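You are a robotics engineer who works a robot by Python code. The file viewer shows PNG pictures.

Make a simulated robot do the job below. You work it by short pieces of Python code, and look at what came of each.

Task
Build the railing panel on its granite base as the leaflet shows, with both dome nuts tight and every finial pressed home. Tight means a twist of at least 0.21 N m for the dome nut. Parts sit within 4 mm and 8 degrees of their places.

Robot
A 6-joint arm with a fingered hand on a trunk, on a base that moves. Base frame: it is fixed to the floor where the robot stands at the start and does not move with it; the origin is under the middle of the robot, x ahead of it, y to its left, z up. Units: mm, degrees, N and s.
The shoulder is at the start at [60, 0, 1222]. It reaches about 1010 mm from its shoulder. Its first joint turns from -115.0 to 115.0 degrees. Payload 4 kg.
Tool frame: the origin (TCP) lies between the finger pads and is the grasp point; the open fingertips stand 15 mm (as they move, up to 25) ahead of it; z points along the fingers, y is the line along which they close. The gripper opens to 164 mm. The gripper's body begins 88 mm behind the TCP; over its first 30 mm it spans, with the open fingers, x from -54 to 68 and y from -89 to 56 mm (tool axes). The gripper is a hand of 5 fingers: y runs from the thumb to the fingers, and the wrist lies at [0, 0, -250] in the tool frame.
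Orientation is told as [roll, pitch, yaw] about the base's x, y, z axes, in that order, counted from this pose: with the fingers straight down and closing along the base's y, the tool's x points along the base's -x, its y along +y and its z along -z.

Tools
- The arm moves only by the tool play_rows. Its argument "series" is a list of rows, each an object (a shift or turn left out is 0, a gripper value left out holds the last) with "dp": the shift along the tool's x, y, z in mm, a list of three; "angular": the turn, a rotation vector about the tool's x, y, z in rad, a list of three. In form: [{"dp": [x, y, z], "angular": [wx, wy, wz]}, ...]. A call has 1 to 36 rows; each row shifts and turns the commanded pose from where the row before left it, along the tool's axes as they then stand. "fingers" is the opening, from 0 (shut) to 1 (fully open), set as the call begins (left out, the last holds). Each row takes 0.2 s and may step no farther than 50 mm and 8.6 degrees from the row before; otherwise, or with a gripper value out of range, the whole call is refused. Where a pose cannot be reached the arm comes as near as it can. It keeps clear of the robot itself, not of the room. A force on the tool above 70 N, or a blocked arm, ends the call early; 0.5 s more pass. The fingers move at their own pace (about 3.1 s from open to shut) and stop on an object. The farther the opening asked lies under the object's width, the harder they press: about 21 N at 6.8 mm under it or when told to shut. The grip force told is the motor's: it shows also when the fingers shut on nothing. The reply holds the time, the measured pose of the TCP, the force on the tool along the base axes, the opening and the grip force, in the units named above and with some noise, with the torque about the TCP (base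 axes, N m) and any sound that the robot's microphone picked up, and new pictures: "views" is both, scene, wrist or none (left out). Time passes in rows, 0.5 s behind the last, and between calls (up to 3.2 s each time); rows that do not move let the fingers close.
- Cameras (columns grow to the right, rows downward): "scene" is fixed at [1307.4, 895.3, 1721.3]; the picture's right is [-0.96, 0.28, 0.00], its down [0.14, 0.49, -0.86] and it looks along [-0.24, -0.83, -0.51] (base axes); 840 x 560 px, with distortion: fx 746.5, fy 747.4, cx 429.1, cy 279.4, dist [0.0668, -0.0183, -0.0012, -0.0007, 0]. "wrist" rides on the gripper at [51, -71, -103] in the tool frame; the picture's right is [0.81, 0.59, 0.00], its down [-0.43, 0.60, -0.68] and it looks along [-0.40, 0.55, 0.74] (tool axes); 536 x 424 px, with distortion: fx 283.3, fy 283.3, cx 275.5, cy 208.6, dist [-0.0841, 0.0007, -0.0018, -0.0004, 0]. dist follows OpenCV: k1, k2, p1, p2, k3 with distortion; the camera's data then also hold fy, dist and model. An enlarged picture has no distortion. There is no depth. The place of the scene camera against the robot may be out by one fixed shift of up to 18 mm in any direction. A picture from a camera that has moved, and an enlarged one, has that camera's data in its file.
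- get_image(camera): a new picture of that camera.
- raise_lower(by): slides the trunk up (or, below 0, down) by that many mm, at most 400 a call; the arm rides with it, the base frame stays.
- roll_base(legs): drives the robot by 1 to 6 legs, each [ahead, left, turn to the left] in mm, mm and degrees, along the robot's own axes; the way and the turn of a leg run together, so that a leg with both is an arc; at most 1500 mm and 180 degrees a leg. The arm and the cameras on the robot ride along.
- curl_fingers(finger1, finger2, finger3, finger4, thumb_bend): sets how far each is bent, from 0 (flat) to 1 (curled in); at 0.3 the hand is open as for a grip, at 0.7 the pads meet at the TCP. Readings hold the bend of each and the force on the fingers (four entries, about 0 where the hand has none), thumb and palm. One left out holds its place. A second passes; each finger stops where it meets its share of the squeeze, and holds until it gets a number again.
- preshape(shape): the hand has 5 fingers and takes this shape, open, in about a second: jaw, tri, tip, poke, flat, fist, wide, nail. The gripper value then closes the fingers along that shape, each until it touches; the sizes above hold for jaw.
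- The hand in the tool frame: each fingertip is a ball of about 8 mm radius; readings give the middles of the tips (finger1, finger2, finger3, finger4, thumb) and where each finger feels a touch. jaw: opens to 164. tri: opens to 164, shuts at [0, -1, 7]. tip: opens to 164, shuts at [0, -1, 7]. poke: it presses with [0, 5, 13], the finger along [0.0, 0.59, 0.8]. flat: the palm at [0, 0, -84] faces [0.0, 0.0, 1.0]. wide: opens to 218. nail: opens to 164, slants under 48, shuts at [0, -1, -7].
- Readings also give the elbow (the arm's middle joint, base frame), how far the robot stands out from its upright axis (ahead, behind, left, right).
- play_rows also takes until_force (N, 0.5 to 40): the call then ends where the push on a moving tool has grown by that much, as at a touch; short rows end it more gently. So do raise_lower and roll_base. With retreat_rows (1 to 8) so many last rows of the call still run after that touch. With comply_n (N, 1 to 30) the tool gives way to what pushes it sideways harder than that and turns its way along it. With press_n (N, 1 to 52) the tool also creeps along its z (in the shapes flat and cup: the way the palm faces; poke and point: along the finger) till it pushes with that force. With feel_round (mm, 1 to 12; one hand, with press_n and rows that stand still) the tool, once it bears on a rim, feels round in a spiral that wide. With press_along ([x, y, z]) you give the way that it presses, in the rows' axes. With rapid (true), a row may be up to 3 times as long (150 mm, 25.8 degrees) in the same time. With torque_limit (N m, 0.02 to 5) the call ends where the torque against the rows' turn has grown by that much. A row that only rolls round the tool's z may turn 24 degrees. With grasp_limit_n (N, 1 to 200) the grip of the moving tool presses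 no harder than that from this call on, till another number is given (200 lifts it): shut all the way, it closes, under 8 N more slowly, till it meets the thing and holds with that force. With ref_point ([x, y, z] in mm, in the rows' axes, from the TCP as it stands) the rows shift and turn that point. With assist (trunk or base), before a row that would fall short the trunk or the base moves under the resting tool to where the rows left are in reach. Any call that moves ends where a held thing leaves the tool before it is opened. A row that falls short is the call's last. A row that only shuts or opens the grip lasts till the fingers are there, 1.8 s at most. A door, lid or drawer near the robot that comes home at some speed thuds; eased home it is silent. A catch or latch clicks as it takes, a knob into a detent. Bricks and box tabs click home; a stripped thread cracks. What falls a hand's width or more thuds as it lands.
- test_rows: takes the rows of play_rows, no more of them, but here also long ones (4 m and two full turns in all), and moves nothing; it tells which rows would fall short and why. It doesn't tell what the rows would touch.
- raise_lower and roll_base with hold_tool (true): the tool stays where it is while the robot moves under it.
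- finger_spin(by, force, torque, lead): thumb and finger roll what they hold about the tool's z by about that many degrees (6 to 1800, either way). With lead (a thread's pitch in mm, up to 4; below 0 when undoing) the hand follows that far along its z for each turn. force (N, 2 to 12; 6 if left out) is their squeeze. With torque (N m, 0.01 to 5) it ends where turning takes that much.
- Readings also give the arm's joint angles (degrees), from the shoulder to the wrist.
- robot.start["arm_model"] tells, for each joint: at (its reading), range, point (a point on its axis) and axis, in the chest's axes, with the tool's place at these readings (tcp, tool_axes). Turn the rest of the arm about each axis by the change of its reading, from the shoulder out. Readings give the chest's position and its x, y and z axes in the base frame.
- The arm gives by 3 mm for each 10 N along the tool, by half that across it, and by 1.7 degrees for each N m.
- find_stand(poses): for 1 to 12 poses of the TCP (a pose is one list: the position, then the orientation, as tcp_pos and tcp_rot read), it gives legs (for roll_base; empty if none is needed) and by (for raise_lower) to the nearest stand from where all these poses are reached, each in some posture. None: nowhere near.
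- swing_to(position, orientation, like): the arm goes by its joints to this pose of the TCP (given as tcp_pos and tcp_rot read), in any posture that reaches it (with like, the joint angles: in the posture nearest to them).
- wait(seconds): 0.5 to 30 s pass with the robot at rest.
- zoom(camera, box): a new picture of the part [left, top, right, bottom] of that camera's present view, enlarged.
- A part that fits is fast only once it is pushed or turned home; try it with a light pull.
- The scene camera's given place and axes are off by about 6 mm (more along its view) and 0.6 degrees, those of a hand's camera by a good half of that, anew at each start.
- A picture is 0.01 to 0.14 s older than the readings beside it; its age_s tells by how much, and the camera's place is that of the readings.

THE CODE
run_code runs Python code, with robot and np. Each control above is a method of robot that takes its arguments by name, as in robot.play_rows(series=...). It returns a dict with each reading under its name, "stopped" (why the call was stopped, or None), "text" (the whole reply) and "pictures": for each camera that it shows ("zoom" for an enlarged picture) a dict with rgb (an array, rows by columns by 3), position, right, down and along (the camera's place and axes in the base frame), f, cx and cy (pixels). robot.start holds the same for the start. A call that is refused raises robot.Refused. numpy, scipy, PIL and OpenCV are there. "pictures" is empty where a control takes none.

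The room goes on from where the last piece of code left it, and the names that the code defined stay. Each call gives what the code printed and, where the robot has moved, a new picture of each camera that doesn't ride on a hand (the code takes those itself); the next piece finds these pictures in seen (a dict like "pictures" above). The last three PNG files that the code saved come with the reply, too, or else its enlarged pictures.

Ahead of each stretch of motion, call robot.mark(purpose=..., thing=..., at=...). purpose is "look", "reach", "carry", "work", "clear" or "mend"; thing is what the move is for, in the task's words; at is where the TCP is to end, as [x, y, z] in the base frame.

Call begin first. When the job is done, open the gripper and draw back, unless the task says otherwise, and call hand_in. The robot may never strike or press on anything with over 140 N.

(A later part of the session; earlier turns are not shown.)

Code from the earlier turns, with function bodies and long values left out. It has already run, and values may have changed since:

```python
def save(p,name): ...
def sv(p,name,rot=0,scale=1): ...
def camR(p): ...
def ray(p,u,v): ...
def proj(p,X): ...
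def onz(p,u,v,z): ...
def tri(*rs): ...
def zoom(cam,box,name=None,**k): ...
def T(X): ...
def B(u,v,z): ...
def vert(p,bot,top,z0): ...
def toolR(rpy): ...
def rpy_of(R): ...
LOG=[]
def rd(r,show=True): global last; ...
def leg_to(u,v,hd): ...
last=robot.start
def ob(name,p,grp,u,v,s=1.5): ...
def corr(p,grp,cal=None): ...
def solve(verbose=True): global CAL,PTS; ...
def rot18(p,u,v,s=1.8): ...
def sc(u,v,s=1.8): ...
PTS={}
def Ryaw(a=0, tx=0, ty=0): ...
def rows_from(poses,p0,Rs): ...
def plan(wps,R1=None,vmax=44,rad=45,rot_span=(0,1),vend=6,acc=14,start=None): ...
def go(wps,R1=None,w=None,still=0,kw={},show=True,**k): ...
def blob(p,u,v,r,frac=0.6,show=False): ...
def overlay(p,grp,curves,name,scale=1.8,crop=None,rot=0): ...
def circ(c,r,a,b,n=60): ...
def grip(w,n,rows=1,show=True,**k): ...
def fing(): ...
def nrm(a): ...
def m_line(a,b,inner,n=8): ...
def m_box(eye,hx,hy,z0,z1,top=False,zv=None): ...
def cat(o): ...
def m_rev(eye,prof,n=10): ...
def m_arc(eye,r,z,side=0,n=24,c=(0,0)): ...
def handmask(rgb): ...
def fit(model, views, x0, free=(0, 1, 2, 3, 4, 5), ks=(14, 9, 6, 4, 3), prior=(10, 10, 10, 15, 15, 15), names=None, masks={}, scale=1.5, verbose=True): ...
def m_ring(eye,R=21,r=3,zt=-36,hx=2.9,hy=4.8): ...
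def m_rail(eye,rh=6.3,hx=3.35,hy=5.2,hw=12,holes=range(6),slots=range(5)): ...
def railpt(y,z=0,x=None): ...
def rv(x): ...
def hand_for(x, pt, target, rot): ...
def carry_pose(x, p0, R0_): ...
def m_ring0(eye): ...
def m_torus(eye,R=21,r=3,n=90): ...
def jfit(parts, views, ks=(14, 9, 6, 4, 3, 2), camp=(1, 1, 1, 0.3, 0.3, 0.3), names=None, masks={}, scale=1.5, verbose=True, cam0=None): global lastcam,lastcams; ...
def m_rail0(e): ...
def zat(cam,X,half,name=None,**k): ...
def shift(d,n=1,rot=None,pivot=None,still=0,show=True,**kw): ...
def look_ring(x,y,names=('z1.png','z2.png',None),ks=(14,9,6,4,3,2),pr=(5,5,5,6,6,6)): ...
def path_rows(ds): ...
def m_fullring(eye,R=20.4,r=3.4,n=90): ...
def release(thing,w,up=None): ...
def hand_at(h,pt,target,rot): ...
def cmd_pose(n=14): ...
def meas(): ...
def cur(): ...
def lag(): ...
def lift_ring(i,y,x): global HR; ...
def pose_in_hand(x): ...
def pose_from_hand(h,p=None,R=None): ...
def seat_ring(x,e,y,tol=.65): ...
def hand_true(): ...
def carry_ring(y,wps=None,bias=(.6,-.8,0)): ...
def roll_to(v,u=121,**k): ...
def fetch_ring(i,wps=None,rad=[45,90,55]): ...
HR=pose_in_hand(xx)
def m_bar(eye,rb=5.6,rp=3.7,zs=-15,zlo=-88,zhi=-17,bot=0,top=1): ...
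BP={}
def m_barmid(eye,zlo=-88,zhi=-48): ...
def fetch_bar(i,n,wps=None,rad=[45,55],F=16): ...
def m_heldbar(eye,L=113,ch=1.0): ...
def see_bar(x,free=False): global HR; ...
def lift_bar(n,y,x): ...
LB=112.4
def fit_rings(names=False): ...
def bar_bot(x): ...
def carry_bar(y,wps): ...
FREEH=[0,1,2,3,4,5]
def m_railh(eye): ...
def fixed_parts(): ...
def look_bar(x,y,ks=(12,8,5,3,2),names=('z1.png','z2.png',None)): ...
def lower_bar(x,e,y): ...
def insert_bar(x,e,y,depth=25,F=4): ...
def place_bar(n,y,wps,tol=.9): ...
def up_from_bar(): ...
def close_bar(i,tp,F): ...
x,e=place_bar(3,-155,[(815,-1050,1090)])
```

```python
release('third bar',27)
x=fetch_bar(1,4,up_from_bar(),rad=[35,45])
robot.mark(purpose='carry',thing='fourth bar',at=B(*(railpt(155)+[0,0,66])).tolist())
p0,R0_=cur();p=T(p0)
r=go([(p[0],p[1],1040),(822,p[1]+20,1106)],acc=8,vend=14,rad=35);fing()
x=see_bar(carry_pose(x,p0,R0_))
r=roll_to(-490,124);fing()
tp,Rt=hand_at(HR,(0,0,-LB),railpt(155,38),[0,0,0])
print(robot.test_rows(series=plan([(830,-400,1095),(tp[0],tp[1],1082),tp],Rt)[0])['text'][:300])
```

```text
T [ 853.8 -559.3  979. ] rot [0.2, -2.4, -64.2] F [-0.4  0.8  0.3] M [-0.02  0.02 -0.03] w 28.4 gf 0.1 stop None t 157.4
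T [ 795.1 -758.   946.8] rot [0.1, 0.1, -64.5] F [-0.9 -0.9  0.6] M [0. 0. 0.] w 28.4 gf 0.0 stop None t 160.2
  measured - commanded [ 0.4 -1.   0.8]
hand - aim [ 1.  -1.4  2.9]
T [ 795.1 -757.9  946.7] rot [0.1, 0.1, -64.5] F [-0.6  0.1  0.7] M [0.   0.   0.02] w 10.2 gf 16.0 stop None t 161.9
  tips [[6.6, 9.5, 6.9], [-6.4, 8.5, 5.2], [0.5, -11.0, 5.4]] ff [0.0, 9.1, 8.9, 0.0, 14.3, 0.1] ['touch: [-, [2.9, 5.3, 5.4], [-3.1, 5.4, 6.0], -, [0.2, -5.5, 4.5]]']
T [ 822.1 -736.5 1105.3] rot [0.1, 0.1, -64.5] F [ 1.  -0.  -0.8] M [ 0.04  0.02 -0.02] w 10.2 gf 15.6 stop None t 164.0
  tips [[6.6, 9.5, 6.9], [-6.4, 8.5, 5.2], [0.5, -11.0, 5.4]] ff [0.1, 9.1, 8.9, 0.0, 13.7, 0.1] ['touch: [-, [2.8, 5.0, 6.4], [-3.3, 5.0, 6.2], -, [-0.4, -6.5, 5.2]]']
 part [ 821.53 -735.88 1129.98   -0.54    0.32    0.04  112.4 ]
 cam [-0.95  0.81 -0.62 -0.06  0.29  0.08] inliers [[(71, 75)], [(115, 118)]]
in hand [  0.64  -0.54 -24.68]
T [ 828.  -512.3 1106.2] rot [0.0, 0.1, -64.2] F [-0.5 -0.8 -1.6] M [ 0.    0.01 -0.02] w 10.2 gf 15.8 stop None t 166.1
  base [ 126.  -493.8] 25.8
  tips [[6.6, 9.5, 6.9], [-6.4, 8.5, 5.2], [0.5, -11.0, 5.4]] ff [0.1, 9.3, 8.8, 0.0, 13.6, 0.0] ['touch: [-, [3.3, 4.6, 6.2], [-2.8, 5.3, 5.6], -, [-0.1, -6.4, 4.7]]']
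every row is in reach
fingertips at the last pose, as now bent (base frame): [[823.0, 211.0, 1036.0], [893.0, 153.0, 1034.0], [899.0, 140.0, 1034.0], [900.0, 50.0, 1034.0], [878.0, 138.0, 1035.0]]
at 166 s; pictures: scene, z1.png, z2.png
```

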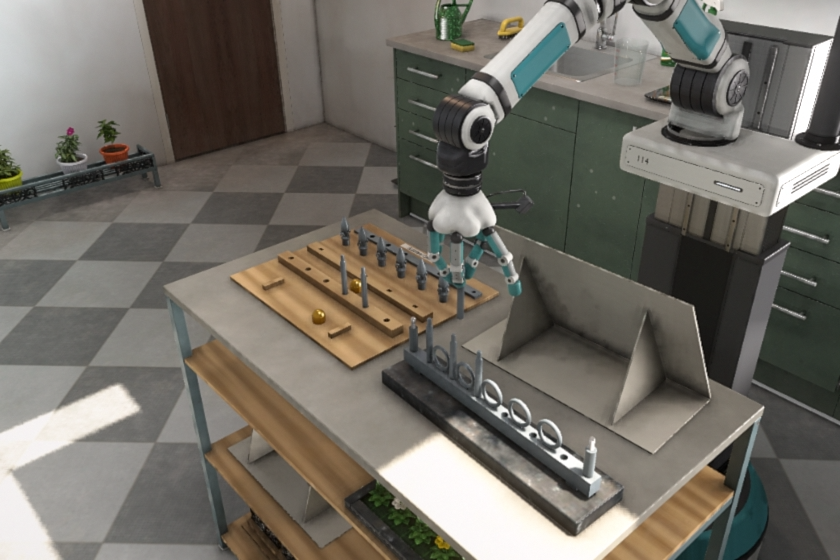

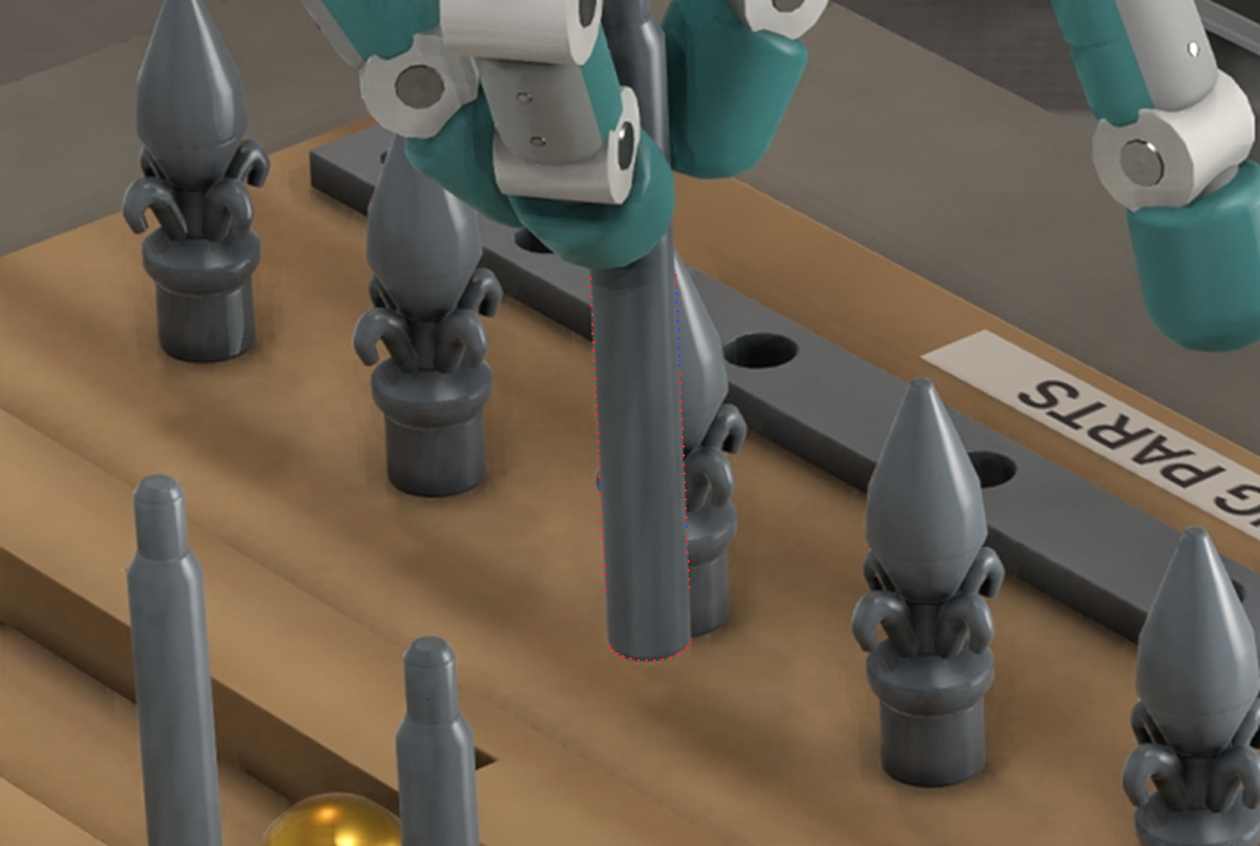

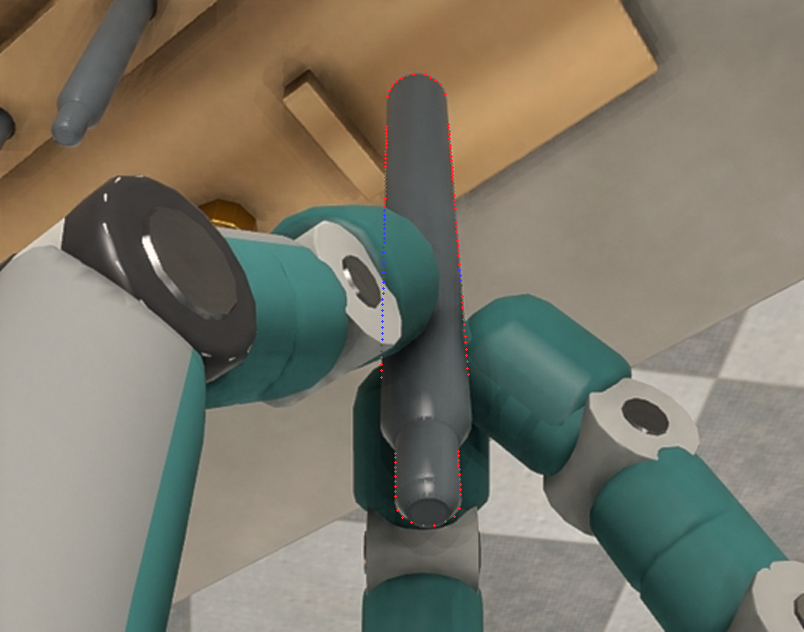

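```python
print(last['text']);pc,Rc,ft,sd,n=cmd_pose(20);print(T(pc),rpy_of(Rc),sd,n);print(ft)
```

```text
time_s: 166.1
tcp_pos: [967.5, -109.3, 1106.2]
tcp_rot: [0.0, 0.1, -64.2]
wrist_force: [-0.1, -0.9, -1.6]
moment: [0.0, 0.01, -0.02]
width: 10.2
finger_force: 15.8
shape: tip
bend: [0.28, 0.69, 0.69, 0.27, 0.67]
finger forces: [0.1, 9.3, 8.8, 0.0, 13.6, 0.0]
fingertips: [[88.4, -28.7, 5.2], [6.6, 9.5, 6.9], [-6.4, 8.5, 5.2], [-89.0, -29.6, 4.4], [0.5, -11.0, 5.4]]
touch: [-, [3.3, 4.6, 6.2], [-2.8, 5.3, 5.6], -, [-0.1, -6.4, 4.7]]
joint angles: [2.1, 43.2, 0.0, 76.3, 0.2, 60.3, -2.4]
elbow: [624.4, -255.6, 1522.1]
trunk travel left (down, up): [-820.0, 170.0]
robot x, y, heading: [324.9, -392.6, 25.8]
stands out: [760.0, 338.0, 308.0, 308.0]
chest position: [324.8, -392.2, 1290.8]
chest axes: [[0.9022, 0.4313, -0.0022], [-0.4313, 0.9022, -0.0011], [0.0015, 0.002, 1.0]]
[ 827.97 -512.62 1105.64] [  0.18   0.13 -64.19] 0.2742448312317758 20
[[ 89.02 -28.83   5.01]
 [  6.92   8.96   6.08]
 [ -7.17   9.12   6.22]
 [-88.92 -28.98   5.13]
 [  0.02 -10.91   5.11]]
at 166 s; pictures: scene
```

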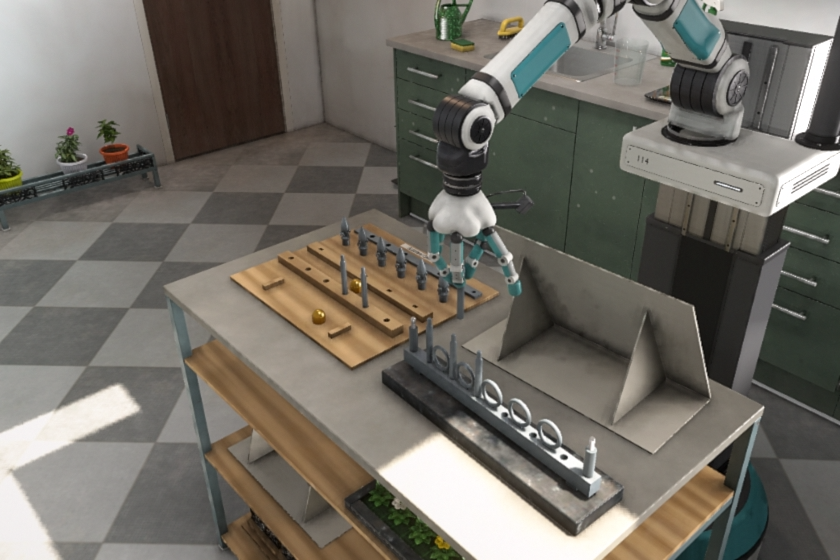

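```python
for l in LOG: print(l['time_s'],l['bend'],l['finger_force'],l['width'],l['fingertips'][0])
```

```text
1.4 [0.3, 0.3, 0.3, 0.3, 0.3] 0.0 163.8 [84.9, -27.5, 7.0]
2.3 [0.0, 0.3, 0.3, 0.0, 0.23] 0.0 163.8 [111.8, -35.7, -10.2]
4.8 [0.0, 0.3, 0.3, 0.0, 0.3] 0.1 163.8 [112.6, -36.4, -10.9]
6.8 [0.0, 0.3, 0.3, 0.0, 0.3] 0.1 163.8 [112.6, -36.4, -10.9]
10.9 [0.0, 0.63, 0.62, 0.0, 0.62] 0.1 30.6 [111.4, -36.0, -9.9]
11.8 [0.0, 0.63, 0.62, 0.0, 0.62] 0.1 30.6 [111.4, -36.0, -9.9]
13.3 [0.0, 0.69, 0.69, 0.0, 0.69] 15.5 4.3 [111.5, -36.0, -8.7]
19.0 [0.25, 0.7, 0.69, 0.25, 0.69] 14.6 4.3 [92.0, -30.6, 4.1]
20.1 [0.25, 0.69, 0.69, 0.25, 0.69] 15.0 4.2 [90.9, -30.0, 5.4]
20.9 [0.25, 0.7, 0.7, 0.25, 0.69] 14.7 4.3 [90.9, -30.0, 5.4]
23.0 [0.25, 0.7, 0.7, 0.25, 0.69] 14.8 4.3 [90.9, -30.0, 5.4]
24.7 [0.05, 0.63, 0.63, 0.05, 0.63] 0.1 27.8 [109.5, -36.0, -9.2]
29.8 [0.0, 0.63, 0.63, 0.0, 0.63] 0.0 27.9 [113.4, -37.5, -11.2]
31.3 [0.08, 0.7, 0.7, 0.08, 0.69] 14.8 1.2 [109.6, -36.3, -7.7]
32.6 [0.0, 0.65, 0.65, 0.0, 0.65] 0.0 19.9 [112.7, -35.9, -11.2]
33.5 [0.0, 0.65, 0.65, 0.0, 0.65] 0.1 19.9 [112.7, -35.9, -11.2]
35.0 [0.14, 0.69, 0.69, 0.14, 0.69] 10.8 4.9 [103.1, -33.1, -2.1]
36.7 [0.27, 0.69, 0.69, 0.25, 0.69] 11.0 4.6 [89.0, -29.4, 4.4]
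41.4 [0.27, 0.69, 0.69, 0.27, 0.69] 10.9 5.3 [89.0, -29.4, 4.4]
42.0 [0.27, 0.69, 0.69, 0.27, 0.69] 10.6 3.7 [89.0, -29.4, 4.4]
42.7 [0.27, 0.69, 0.69, 0.27, 0.69] 10.4 3.7 [89.0, -29.4, 4.4]
45.3 [0.27, 0.69, 0.69, 0.27, 0.69] 10.6 3.7 [89.0, -29.4, 4.4]
47.0 [0.09, 0.65, 0.65, 0.0, 0.65] 0.0 22.0 [108.7, -35.7, -7.6]
52.5 [0.0, 0.65, 0.65, 0.0, 0.65] 0.1 21.9 [111.4, -36.4, -10.1]
52.9 [0.0, 0.65, 0.65, 0.0, 0.65] 0.1 21.9 [111.4, -36.4, -10.1]
54.2 [0.08, 0.68, 0.68, 0.07, 0.69] 11.0 3.1 [109.0, -36.2, -6.6]
55.9 [0.19, 0.69, 0.68, 0.27, 0.69] 11.2 3.3 [97.1, -31.2, 1.8]
60.5 [0.18, 0.69, 0.69, 0.27, 0.69] 10.8 3.4 [97.1, -31.2, 1.8]
61.2 [0.18, 0.69, 0.69, 0.27, 0.69] 11.6 3.4 [97.3, -31.4, 1.8]
63.6 [0.18, 0.69, 0.69, 0.27, 0.69] 11.1 3.3 [98.4, -32.0, 1.0]
65.3 [0.09, 0.65, 0.65, 0.11, 0.65] 0.1 22.2 [108.2, -35.0, -5.8]
66.6 [0.01, 0.65, 0.65, 0.12, 0.65] 0.0 22.2 [109.3, -36.4, -8.1]
68.2 [0.01, 0.65, 0.65, 0.12, 0.65] 0.0 22.2 [109.3, -36.4, -8.1]
72.3 [0.01, 0.65, 0.65, 0.12, 0.65] 0.0 22.2 [109.3, -36.4, -8.1]
72.8 [0.01, 0.65, 0.65, 0.12, 0.65] 0.0 22.2 [109.3, -36.4, -8.1]
74.3 [0.14, 0.69, 0.69, 0.15, 0.69] 11.0 2.7 [102.6, -33.4, -2.0]
76.0 [0.23, 0.69, 0.69, 0.26, 0.69] 11.0 3.4 [94.0, -30.0, 3.4]
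80.9 [0.23, 0.69, 0.69, 0.26, 0.69] 10.8 4.0 [94.0, -30.0, 3.4]
81.8 [0.23, 0.69, 0.69, 0.26, 0.69] 11.2 4.0 [94.0, -30.0, 3.4]
83.9 [0.23, 0.69, 0.69, 0.26, 0.69] 10.2 3.6 [94.0, -30.0, 3.4]
85.6 [0.09, 0.65, 0.65, 0.03, 0.64] 0.0 23.5 [110.2, -35.4, -8.4]
91.0 [0.0, 0.65, 0.65, 0.02, 0.64] 0.2 23.5 [112.3, -35.6, -10.3]
91.4 [0.0, 0.65, 0.65, 0.02, 0.64] 0.1 23.5 [112.3, -35.6, -10.3]
92.7 [0.0, 0.69, 0.68, 0.06, 0.69] 10.8 4.4 [111.1, -35.6, -8.7]
94.3 [0.21, 0.69, 0.69, 0.26, 0.69] 11.0 4.1 [95.1, -31.0, 3.3]
99.1 [0.21, 0.69, 0.69, 0.27, 0.69] 11.3 3.4 [95.1, -31.0, 3.3]
101.2 [0.21, 0.7, 0.69, 0.27, 0.69] 11.4 3.4 [95.1, -31.0, 3.3]
102.9 [0.03, 0.63, 0.64, 0.0, 0.63] 0.1 26.9 [109.6, -36.4, -7.6]
107.2 [0.0, 0.63, 0.63, 0.0, 0.63] 0.1 26.9 [110.8, -36.2, -9.0]
108.5 [0.09, 0.7, 0.68, 0.09, 0.68] 15.3 8.7 [109.1, -35.5, -6.5]
110.0 [0.21, 0.7, 0.68, 0.17, 0.68] 16.2 8.6 [95.4, -30.8, 3.2]
114.8 [0.21, 0.7, 0.68, 0.17, 0.68] 16.2 9.8 [95.4, -30.8, 3.2]
116.1 [0.21, 0.7, 0.68, 0.17, 0.68] 15.9 9.8 [95.4, -30.8, 3.2]
118.6 [0.21, 0.7, 0.68, 0.17, 0.68] 15.8 10.4 [95.4, -30.8, 3.2]
120.1 [0.0, 0.64, 0.63, 0.0, 0.63] 0.0 27.5 [111.6, -36.0, -8.8]
125.4 [0.0, 0.64, 0.63, 0.0, 0.63] 0.0 27.5 [113.4, -37.7, -10.6]
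126.7 [0.01, 0.69, 0.68, 0.09, 0.68] 13.6 8.2 [111.1, -36.2, -9.2]
128.2 [0.17, 0.69, 0.68, 0.25, 0.68] 16.0 7.6 [100.8, -31.5, -0.2]
132.9 [0.17, 0.69, 0.68, 0.27, 0.68] 16.0 7.6 [100.8, -31.5, -0.2]
134.6 [0.17, 0.69, 0.68, 0.27, 0.68] 15.8 7.4 [100.8, -31.5, -0.2]
136.5 [0.17, 0.69, 0.68, 0.27, 0.68] 16.3 7.4 [100.8, -31.5, -0.2]
138.2 [0.08, 0.63, 0.63, 0.0, 0.64] 0.1 27.9 [109.6, -35.4, -6.9]
143.5 [0.0, 0.63, 0.63, 0.0, 0.64] 0.1 27.9 [111.8, -35.4, -10.3]
145.2 [0.16, 0.69, 0.67, 0.13, 0.69] 11.4 6.5 [100.0, -33.1, 0.3]
146.7 [0.23, 0.69, 0.68, 0.22, 0.68] 16.1 6.8 [93.9, -30.0, 4.6]
151.7 [0.23, 0.69, 0.68, 0.22, 0.68] 15.5 7.5 [93.9, -30.0, 4.6]
153.4 [0.23, 0.69, 0.68, 0.22, 0.68] 15.9 7.5 [93.9, -30.0, 4.6]
155.8 [0.23, 0.69, 0.68, 0.22, 0.68] 16.5 7.5 [93.9, -30.0, 4.6]
157.4 [0.0, 0.64, 0.63, 0.0, 0.63] 0.1 28.4 [112.3, -35.9, -10.9]
160.2 [0.0, 0.64, 0.63, 0.0, 0.63] 0.0 28.4 [111.9, -35.2, -10.7]
161.9 [0.14, 0.69, 0.69, 0.14, 0.67] 16.0 10.2 [104.3, -34.3, -2.4]
164.0 [0.28, 0.69, 0.69, 0.26, 0.67] 15.6 10.2 [88.4, -28.7, 5.2]
166.1 [0.28, 0.69, 0.69, 0.27, 0.67] 15.8 10.2 [88.4, -28.7, 5.2]
at 166 s; pictures: none, as the robot has not moved
```

```python
x,e=place_bar(4,155,[(842,-400,1100)])
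assert e[2]<-19.5
release('fourth bar',27)
def back_over_bars():
    p=T(cur()[0]);return [(p[0],p[1],1062)]
x=fetch_bar(2,5,back_over_bars(),rad=[35,50])
x=lift_bar(5,93,x)
x,e=place_bar(5,93,[(815,-810,1090),(826,-440,1095)])
```

```text
T [ 863.9 -250.7 1039.2] rot [0.5, 0.6, -64.5] F [ 0.2  1.  -0.9] M [ 0.03 -0.01  0.  ] w 10.2 gf 15.8 stop None t 168.8
  tips [[6.6, 9.5, 6.9], [-6.4, 8.5, 5.2], [0.5, -11.0, 5.4]] ff [0.0, 9.2, 9.0, 0.1, 13.3, 0.0] ['touch: [-, [2.8, 5.3, 6.2], [-3.5, 5.5, 5.9], -, [0.3, -5.5, 4.8]]']
  measured - commanded [ 0.3 -0.2 -0.8]
bar foot - hole [ 1.01  0.96 38.08] lean [ 0.2 -0.3] cam [ 0.  -0.6 -0.5  0.2 -0.2 -0.1]
T [ 862.1 -251.2 1004.3] rot [0.6, 0.6, -64.5] F [-0.  -0.3 -0.4] M [ 0.05 -0.02  0.  ] w 10.2 gf 16.3 stop None t 170.2
  measured - commanded [-0.5  0.2 -0.4]
bar foot - hole [-0.71  0.16  2.59] lean [ 0.  -0.2] cam [-0.7 -0.3 -0.8  0.2  0.1  0.1]
T [ 864.5 -251.5  980.3] rot [0.6, 0.6, -64.5] F [0.6 0.5 1.6] M [ 0.01  0.02 -0.02] w 10.2 gf 15.8 stop stopped in row 8: the force on the tool changed by as much as was asked; the commanded pose now lies on the row's line, as far along as the tool got t 172.7
  tips [[6.6, 9.5, 6.9], [-6.4, 8.5, 5.2], [0.5, -11.0, 5.4]] ff [0.1, 9.6, 9.1, 0.1, 13.8, 0.1] ['touch: [-, [3.3, 5.2, 6.5], [-2.7, 4.9, 6.3], -, [0.2, -6.0, 5.7]]', "stopped in row 8: the force on the tool changed by as much as was asked; the commanded pose now lies on the row's line, as far along as the tool got"]
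bar foot - hole [  0.54   0.09 -22.04] lean [0.2 0.3] cam [ 0.1 -0.2 -0.5  0.1  0.  -0.1]
T [ 862.6 -251.9  979.5] rot [0.6, 0.6, -64.5] F [-0.5 -0.2  0.8] M [0.   0.   0.01] w 27.7 gf 0.1 stop None t 174.4
T [ 795.5 -827.1  946.5] rot [0.1, 0.2, -64.8] F [0.7 0.1 0.5] M [-0.   -0.01  0.03] w 27.7 gf 0.1 stop None t 179.7
  measured - commanded [0.7 0.  0.2]
hand - aim [0.8 1.2 0.4]
T [ 796.2 -827.6  946.6] rot [0.1, 0.2, -64.8] F [-0.   0.1  0.3] M [-0.01 -0.03 -0.02] w 5.9 gf 10.8 stop None t 181.0
  tips [[7.5, 8.8, 6.9], [-6.0, 9.8, 6.9], [0.3, -11.2, 7.3]] ff [0.0, 7.6, 8.6, 0.0, 12.5, 0.0] ['touch: [-, [2.1, 5.0, 7.7], [-3.6, 6.4, 7.1], -, [-1.0, -5.8, 7.0]]']
T [ 795.6 -827.8 1026. ] rot [0.1, 0.2, -64.8] F [-0.1  1.2 -0.2] M [ 0.01  0.02 -0.03] w 6.4 gf 16.7 stop None t 182.5
  tips [[6.3, 8.5, 6.1], [-6.0, 9.8, 6.9], [0.8, -11.3, 6.0]] ff [0.0, 8.7, 9.8, 0.0, 14.2, 0.0] ['touch: [-, [2.4, 4.1, 6.1], [-4.3, 5.0, 6.6], -, [-1.3, -6.0, 6.1]]']
 part [ 796.17 -828.14 1048.42    0.35    0.67    0.04  112.4 ]
 cam [-0.19 -0.31  0.18 -0.06  0.06  0.02] inliers [[(84, 86)], [(101, 107)]]
in hand [ -0.24   0.57 -22.42]
T [ 860.4 -311.7 1041.9] rot [0.8, -0.1, -64.9] F [-0.7 -0.3 -1.1] M [-0.    0.01  0.02] w 6.4 gf 16.5 stop None t 187.1
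  tips [[6.1, 8.3, 5.6], [-8.0, 9.8, 6.3], [1.1, -10.3, 5.6]] ff [0.0, 8.6, 10.2, 0.0, 13.7, 0.0] ['touch: [-, [2.4, 4.6, 5.8], [-5.1, 5.9, 7.7], -, [-1.1, -6.3, 5.9]]']
  measured - commanded [-0.3  0.3 -0.6]
bar foot - hole [ 0.22  0.25 39.51] lean [ 0.3 -0. ] cam [ 0.8 -1.3 -0.5  0.1 -0.1  0. ]
T [ 860.3 -312.1 1006.1] rot [0.6, -0.1, -64.8] F [-0.6 -0.3 -0.8] M [-0.01 -0.02  0.02] w 6.4 gf 15.6 stop None t 188.8
  measured - commanded [-0.2  0.1  0.8]
bar foot - hole [-0.35 -0.84  2.64] lean [ 0.  -0.3] cam [ 0.2 -0.5 -0.1  0.2 -0.1  0.2]
T [ 861.1 -311.2 1004.9] rot [0.6, -0.1, -64.8] F [-0.6  0.3 -0.8] M [ 0.01 -0.   -0.01] w 6.4 gf 15.6 stop None t 189.5
bar foot - hole [ 0.19 -0.3   1.92] lean [ 0.2 -0.3] cam [ 0.2 -0.3  0.3  0.2  0.  -0. ]
T [ 860.3 -311.4  980.6] rot [0.8, -0.2, -64.9] F [ 0.7 -0.6  2.1] M [-0.04 -0.01  0.01] w 7.1 gf 16.3 stop None t 191.6
  tips [[6.1, 8.3, 5.6], [-6.8, 10.2, 5.3], [1.1, -10.3, 5.6]] ff [0.0, 9.2, 11.3, 0.1, 14.6, 0.0] ['touch: [-, [1.9, 5.0, 5.7], [-4.2, 6.0, 5.7], -, [-0.7, -5.4, 6.1]]']
bar foot - hole [  0.16   0.22 -25.31] lean [ 0.1 -0.5] cam [ 0.3 -1.3  0.5  0.2 -0.1  0.1]
at 192 s; pictures: scene, z1.png, z2.png
```

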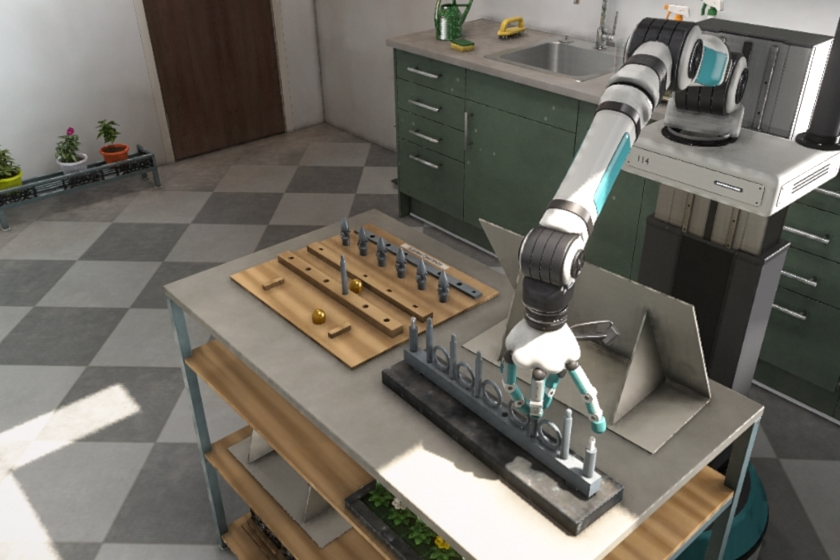

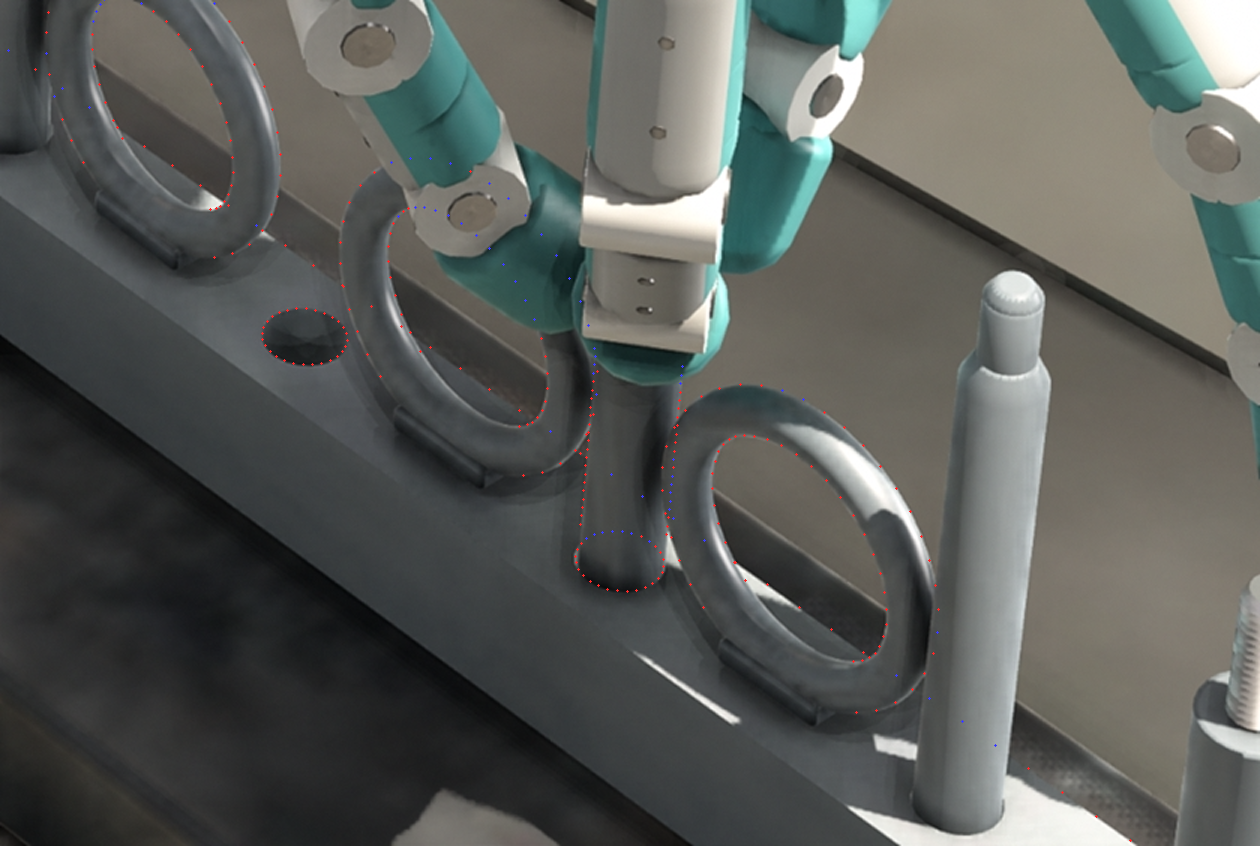

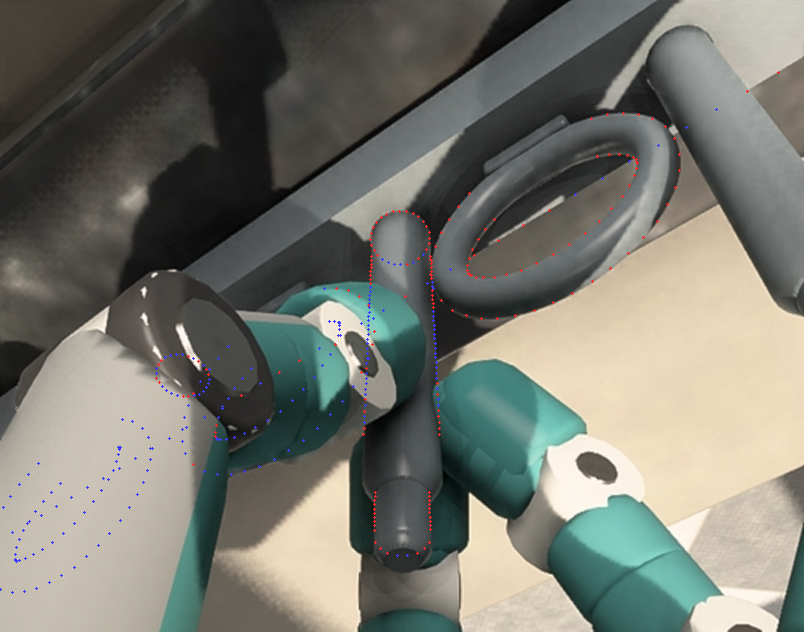

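```python
release('fifth bar',27)
x=fetch_bar(3,6,back_over_bars(),rad=[35,50])
x=lift_bar(6,31,x)
WN=robot.get_image(camera='wrist')['pictures']['wrist'];WNcam=lastcam.copy();sv(WN,'z3.png',0,1.5)
N2b=zat('wrist',B(754,-918,870),45);N1b=zat('wrist',B(886,-870,870),45)
x,e=place_bar(6,31,[(815,-880,1090),(824,-470,1102)])
```

```text
T [ 860.6 -311.3  980.2] rot [0.6, -0.2, -65.0] F [-0.1  0.6 -0.4] M [-0.   -0.01  0.  ] w 26.1 gf 0.1 stop None t 193.2
T [ 794.  -895.9  946.7] rot [0.1, 0.2, -64.8] F [ 0.4  0.3 -0.2] M [-0.02  0.03  0.  ] w 26.1 gf 0.1 stop None t 198.4
  measured - commanded [0.  0.6 0.4]
hand - aim [-0.5  2.   0.9]
T [ 794.  -896.1  946.5] rot [0.0, 0.2, -64.8] F [ 0.1 -0.4  0.7] M [ 0.   -0.02 -0.03] w 4.0 gf 11.4 stop None t 199.7
  tips [[7.0, 8.8, 6.9], [-6.1, 10.2, 8.4], [0.2, -11.2, 7.2]] ff [0.1, 5.1, 7.4, 0.0, 9.9, 0.0] ['touch: [-, [2.7, 4.5, 6.2], [-2.9, 6.1, 7.4], -, [-0.9, -6.2, 6.9]]']
T [ 794.  -897.1 1024.1] rot [0.1, 0.2, -64.8] F [-0.8  0.4 -0.7] M [ 0.02  0.   -0.01] w 3.9 gf 16.0 stop None t 201.2
  tips [[5.9, 9.0, 5.4], [-6.1, 10.2, 8.4], [-0.8, -10.6, 6.7]] ff [0.0, 8.8, 12.1, 0.0, 16.5, 0.1] ['touch: [-, [1.5, 4.9, 6.9], [-3.9, 5.8, 7.7], -, [-0.5, -5.9, 7.0]]']
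 part [ 793.11 -898.34 1046.73    1.92   -0.36    0.05  112.4 ]
 cam [0.07 0.16 0.19 0.01 0.01 0.02] inliers [[(86, 86)], [(108, 111)]]
in hand [ -1.2   -0.84 -22.63]
T [ 859.4 -373.5 1041. ] rot [-0.3, -1.7, -65.0] F [ 0.2  0.2 -1.5] M [ 0.03 -0.01 -0.01] w 3.9 gf 16.0 stop None t 205.8
  tips [[5.9, 9.0, 5.4], [-6.1, 10.2, 8.4], [-0.8, -10.6, 6.7]] ff [0.1, 8.1, 13.5, 0.0, 16.2, 0.0] ['touch: [-, [2.1, 5.6, 6.0], [-3.4, 5.7, 7.7], -, [-2.2, -5.3, 7.1]]']
  measured - commanded [-0.8  0.2 -0.8]
bar foot - hole [ 1.19  1.18 38.68] lean [ 1.1 -0.7] cam [ 0.2  1.2 -1.  -0.  -0.1 -0.1]
T [ 860.1 -374.9 1006.2] rot [-0.3, -1.7, -65.0] F [-0.3 -0.3 -1. ] M [-0.02 -0.    0.  ] w 3.3 gf 16.0 stop None t 207.4
  measured - commanded [ 1.1 -0.1  0.7]
bar foot - hole [ 0.45 -0.98  2.12] lean [ 0.2 -0.3] cam [ 0.4  1.1 -0.4  0.  -0.1 -0.1]
T [ 858.1 -374.6 1005.5] rot [-0.3, -1.7, -65.0] F [ 0.3 -0.4 -1.4] M [-0.01  0.   -0.03] w 3.5 gf 16.0 stop None t 208.1
bar foot - hole [-0.75 -0.75  1.68] lean [ 0.1 -0. ] cam [ 0.7  0.2 -0.1 -0.  -0.3 -0. ]
T [ 860.1 -373.  1005.3] rot [-0.3, -1.7, -65.0] F [-0.8 -0.4 -1.3] M [ 0.02 -0.01 -0.01] w 3.1 gf 16.0 stop None t 208.8
bar foot - hole [-0.15  0.93  1.59] lean [ 0. -0.] cam [ 0.1 -0.4  0.6 -0.  -0.2  0.2]
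T [ 859.1 -373.8  981.3] rot [-0.3, -1.7, -65.0] F [ 0.7 -0.6  1.7] M [0.02 0.01 0.01] w 3.5 gf 16.2 stop None t 210.9
  tips [[5.6, 8.2, 6.6], [-6.1, 10.2, 8.4], [-0.8, -10.6, 6.7]] ff [0.1, 8.4, 14.0, 0.1, 16.7, 0.1] ['touch: [-, [2.2, 5.9, 6.6], [-3.7, 6.2, 8.3], -, [-1.3, -4.8, 7.3]]']
bar foot - hole [ -0.11  -0.11 -22.42] lean [0.3 0. ] cam [ 0.  -0.2  0.1  0.1 -0.3  0.1]
at 211 s; pictures: scene, z3.png, z1.png, z2.png
```

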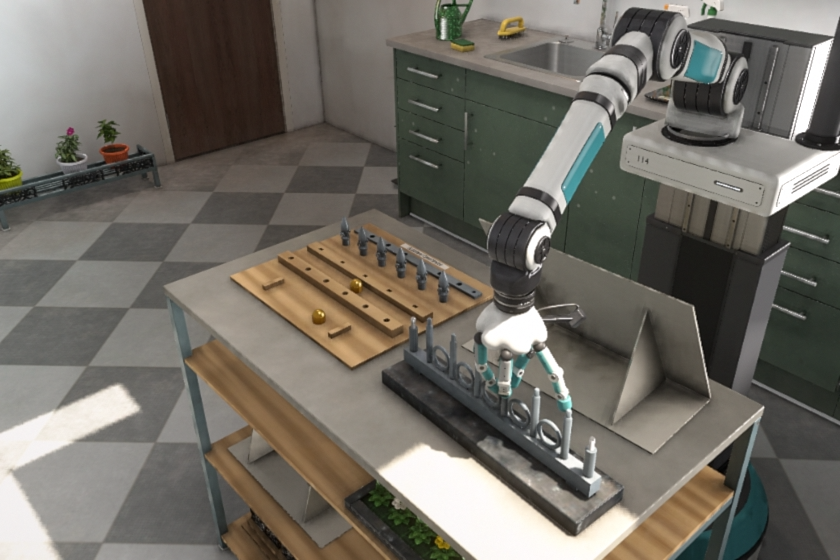

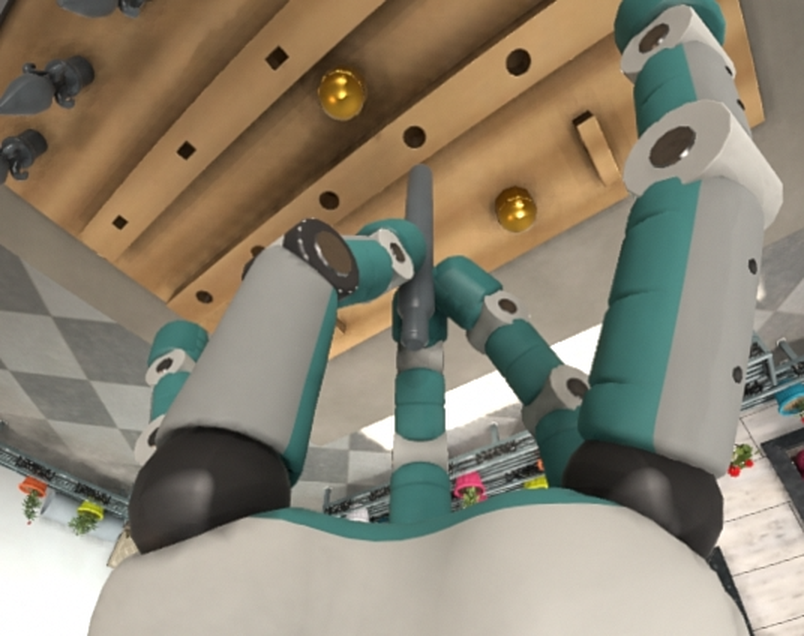

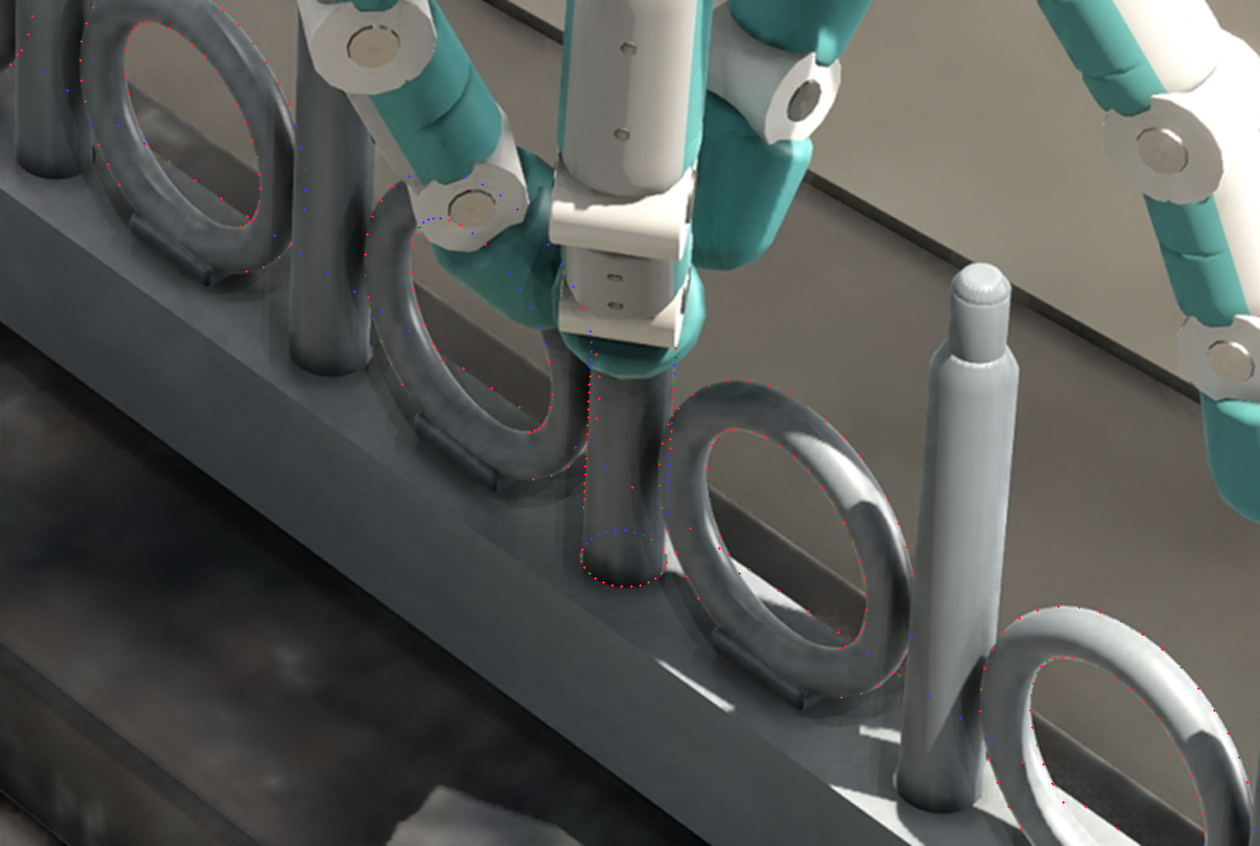

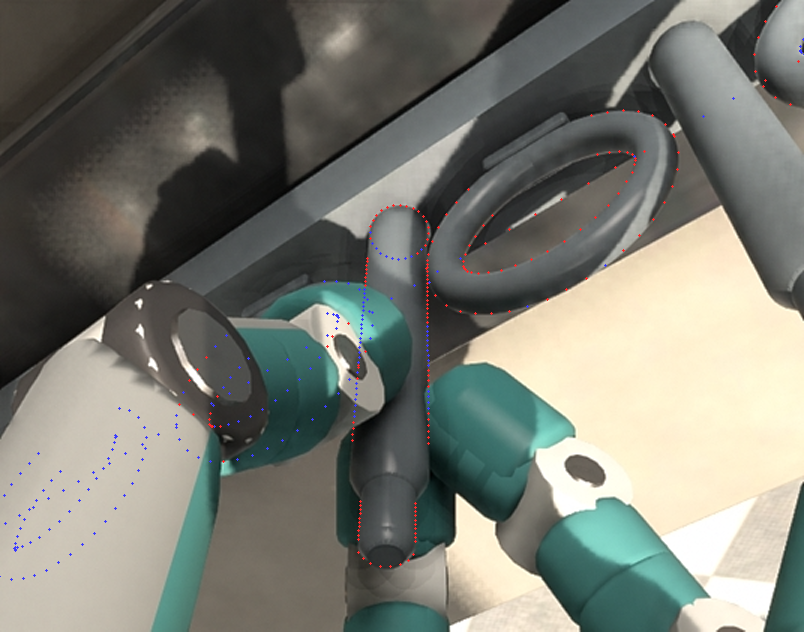

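```python
# top rail frame: origin in the middle of its top face
def m_top(eye,hw=11.8,hl=215,t=8,rh=6.4,re=4.5,ye=200):
    o=[m_arc(eye,rh,0,0,24,(0,-155+62*i)) for i in range(6)]+[m_arc(eye,re,0,0,20,(0,s*ye)) for s in(-1,1)]
    s=np.sign(eye[0]);c=(0,0,0)
    for y0,y1 in[(-215,-100),(-120,0),(-10,110),(100,215)]:
        ym=(y0+y1)/2
        o+=[m_line((-s*hw,y0,0),(-s*hw,y1,0),(0,ym,0),16),m_line((s*hw,y0,0),(s*hw,y1,0),(0,ym,0),16),m_line((s*hw,y0,-t),(s*hw,y1,-t),(0,ym,0),16)]
    for q in(-1,1): o.append(m_line((-hw,q*hl,0),(hw,q*hl,0),(0,q*hl*.97,0),8))
    return cat(o)
print(T(PTS['tr_e']),T(PTS['tr_1']),T(PTS['tr_2']),T(PTS['tr_c1']),T(PTS['tr_c2']))
vs=[(zat('scene',B(575,v,866),30),'S') for v in(-780,-930,-1080)]
TR=jfit([(m_top,[575.6,-930.8,865.7,0,0,.1,11.8,215,8,6.4,4.5,200],[3,3,0,.1,0,1,1,2,2,1,1,.5])],vs,names=['z1.png','z2.png','z3.png'],ks=(8,5,3,2))[0]
```

```text
[ 574.97 -730.71  865.51] [ 575.24 -775.8   865.81] [ 575.5  -837.36  865.64] [ 586.12 -715.88  865.46] [ 563.01 -715.88  865.56]
 part [ 575.81 -930.3   865.7    -0.01    0.      0.12   11.89  215.17    7.58
    6.83    4.76  199.9 ]
 cam [0. 0. 0. 0. 0. 0.] inliers [[(144, 149)], [(187, 200)], [(141, 150)]]
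at 211 s; pictures: z1.png, z2.png, z3.png
```

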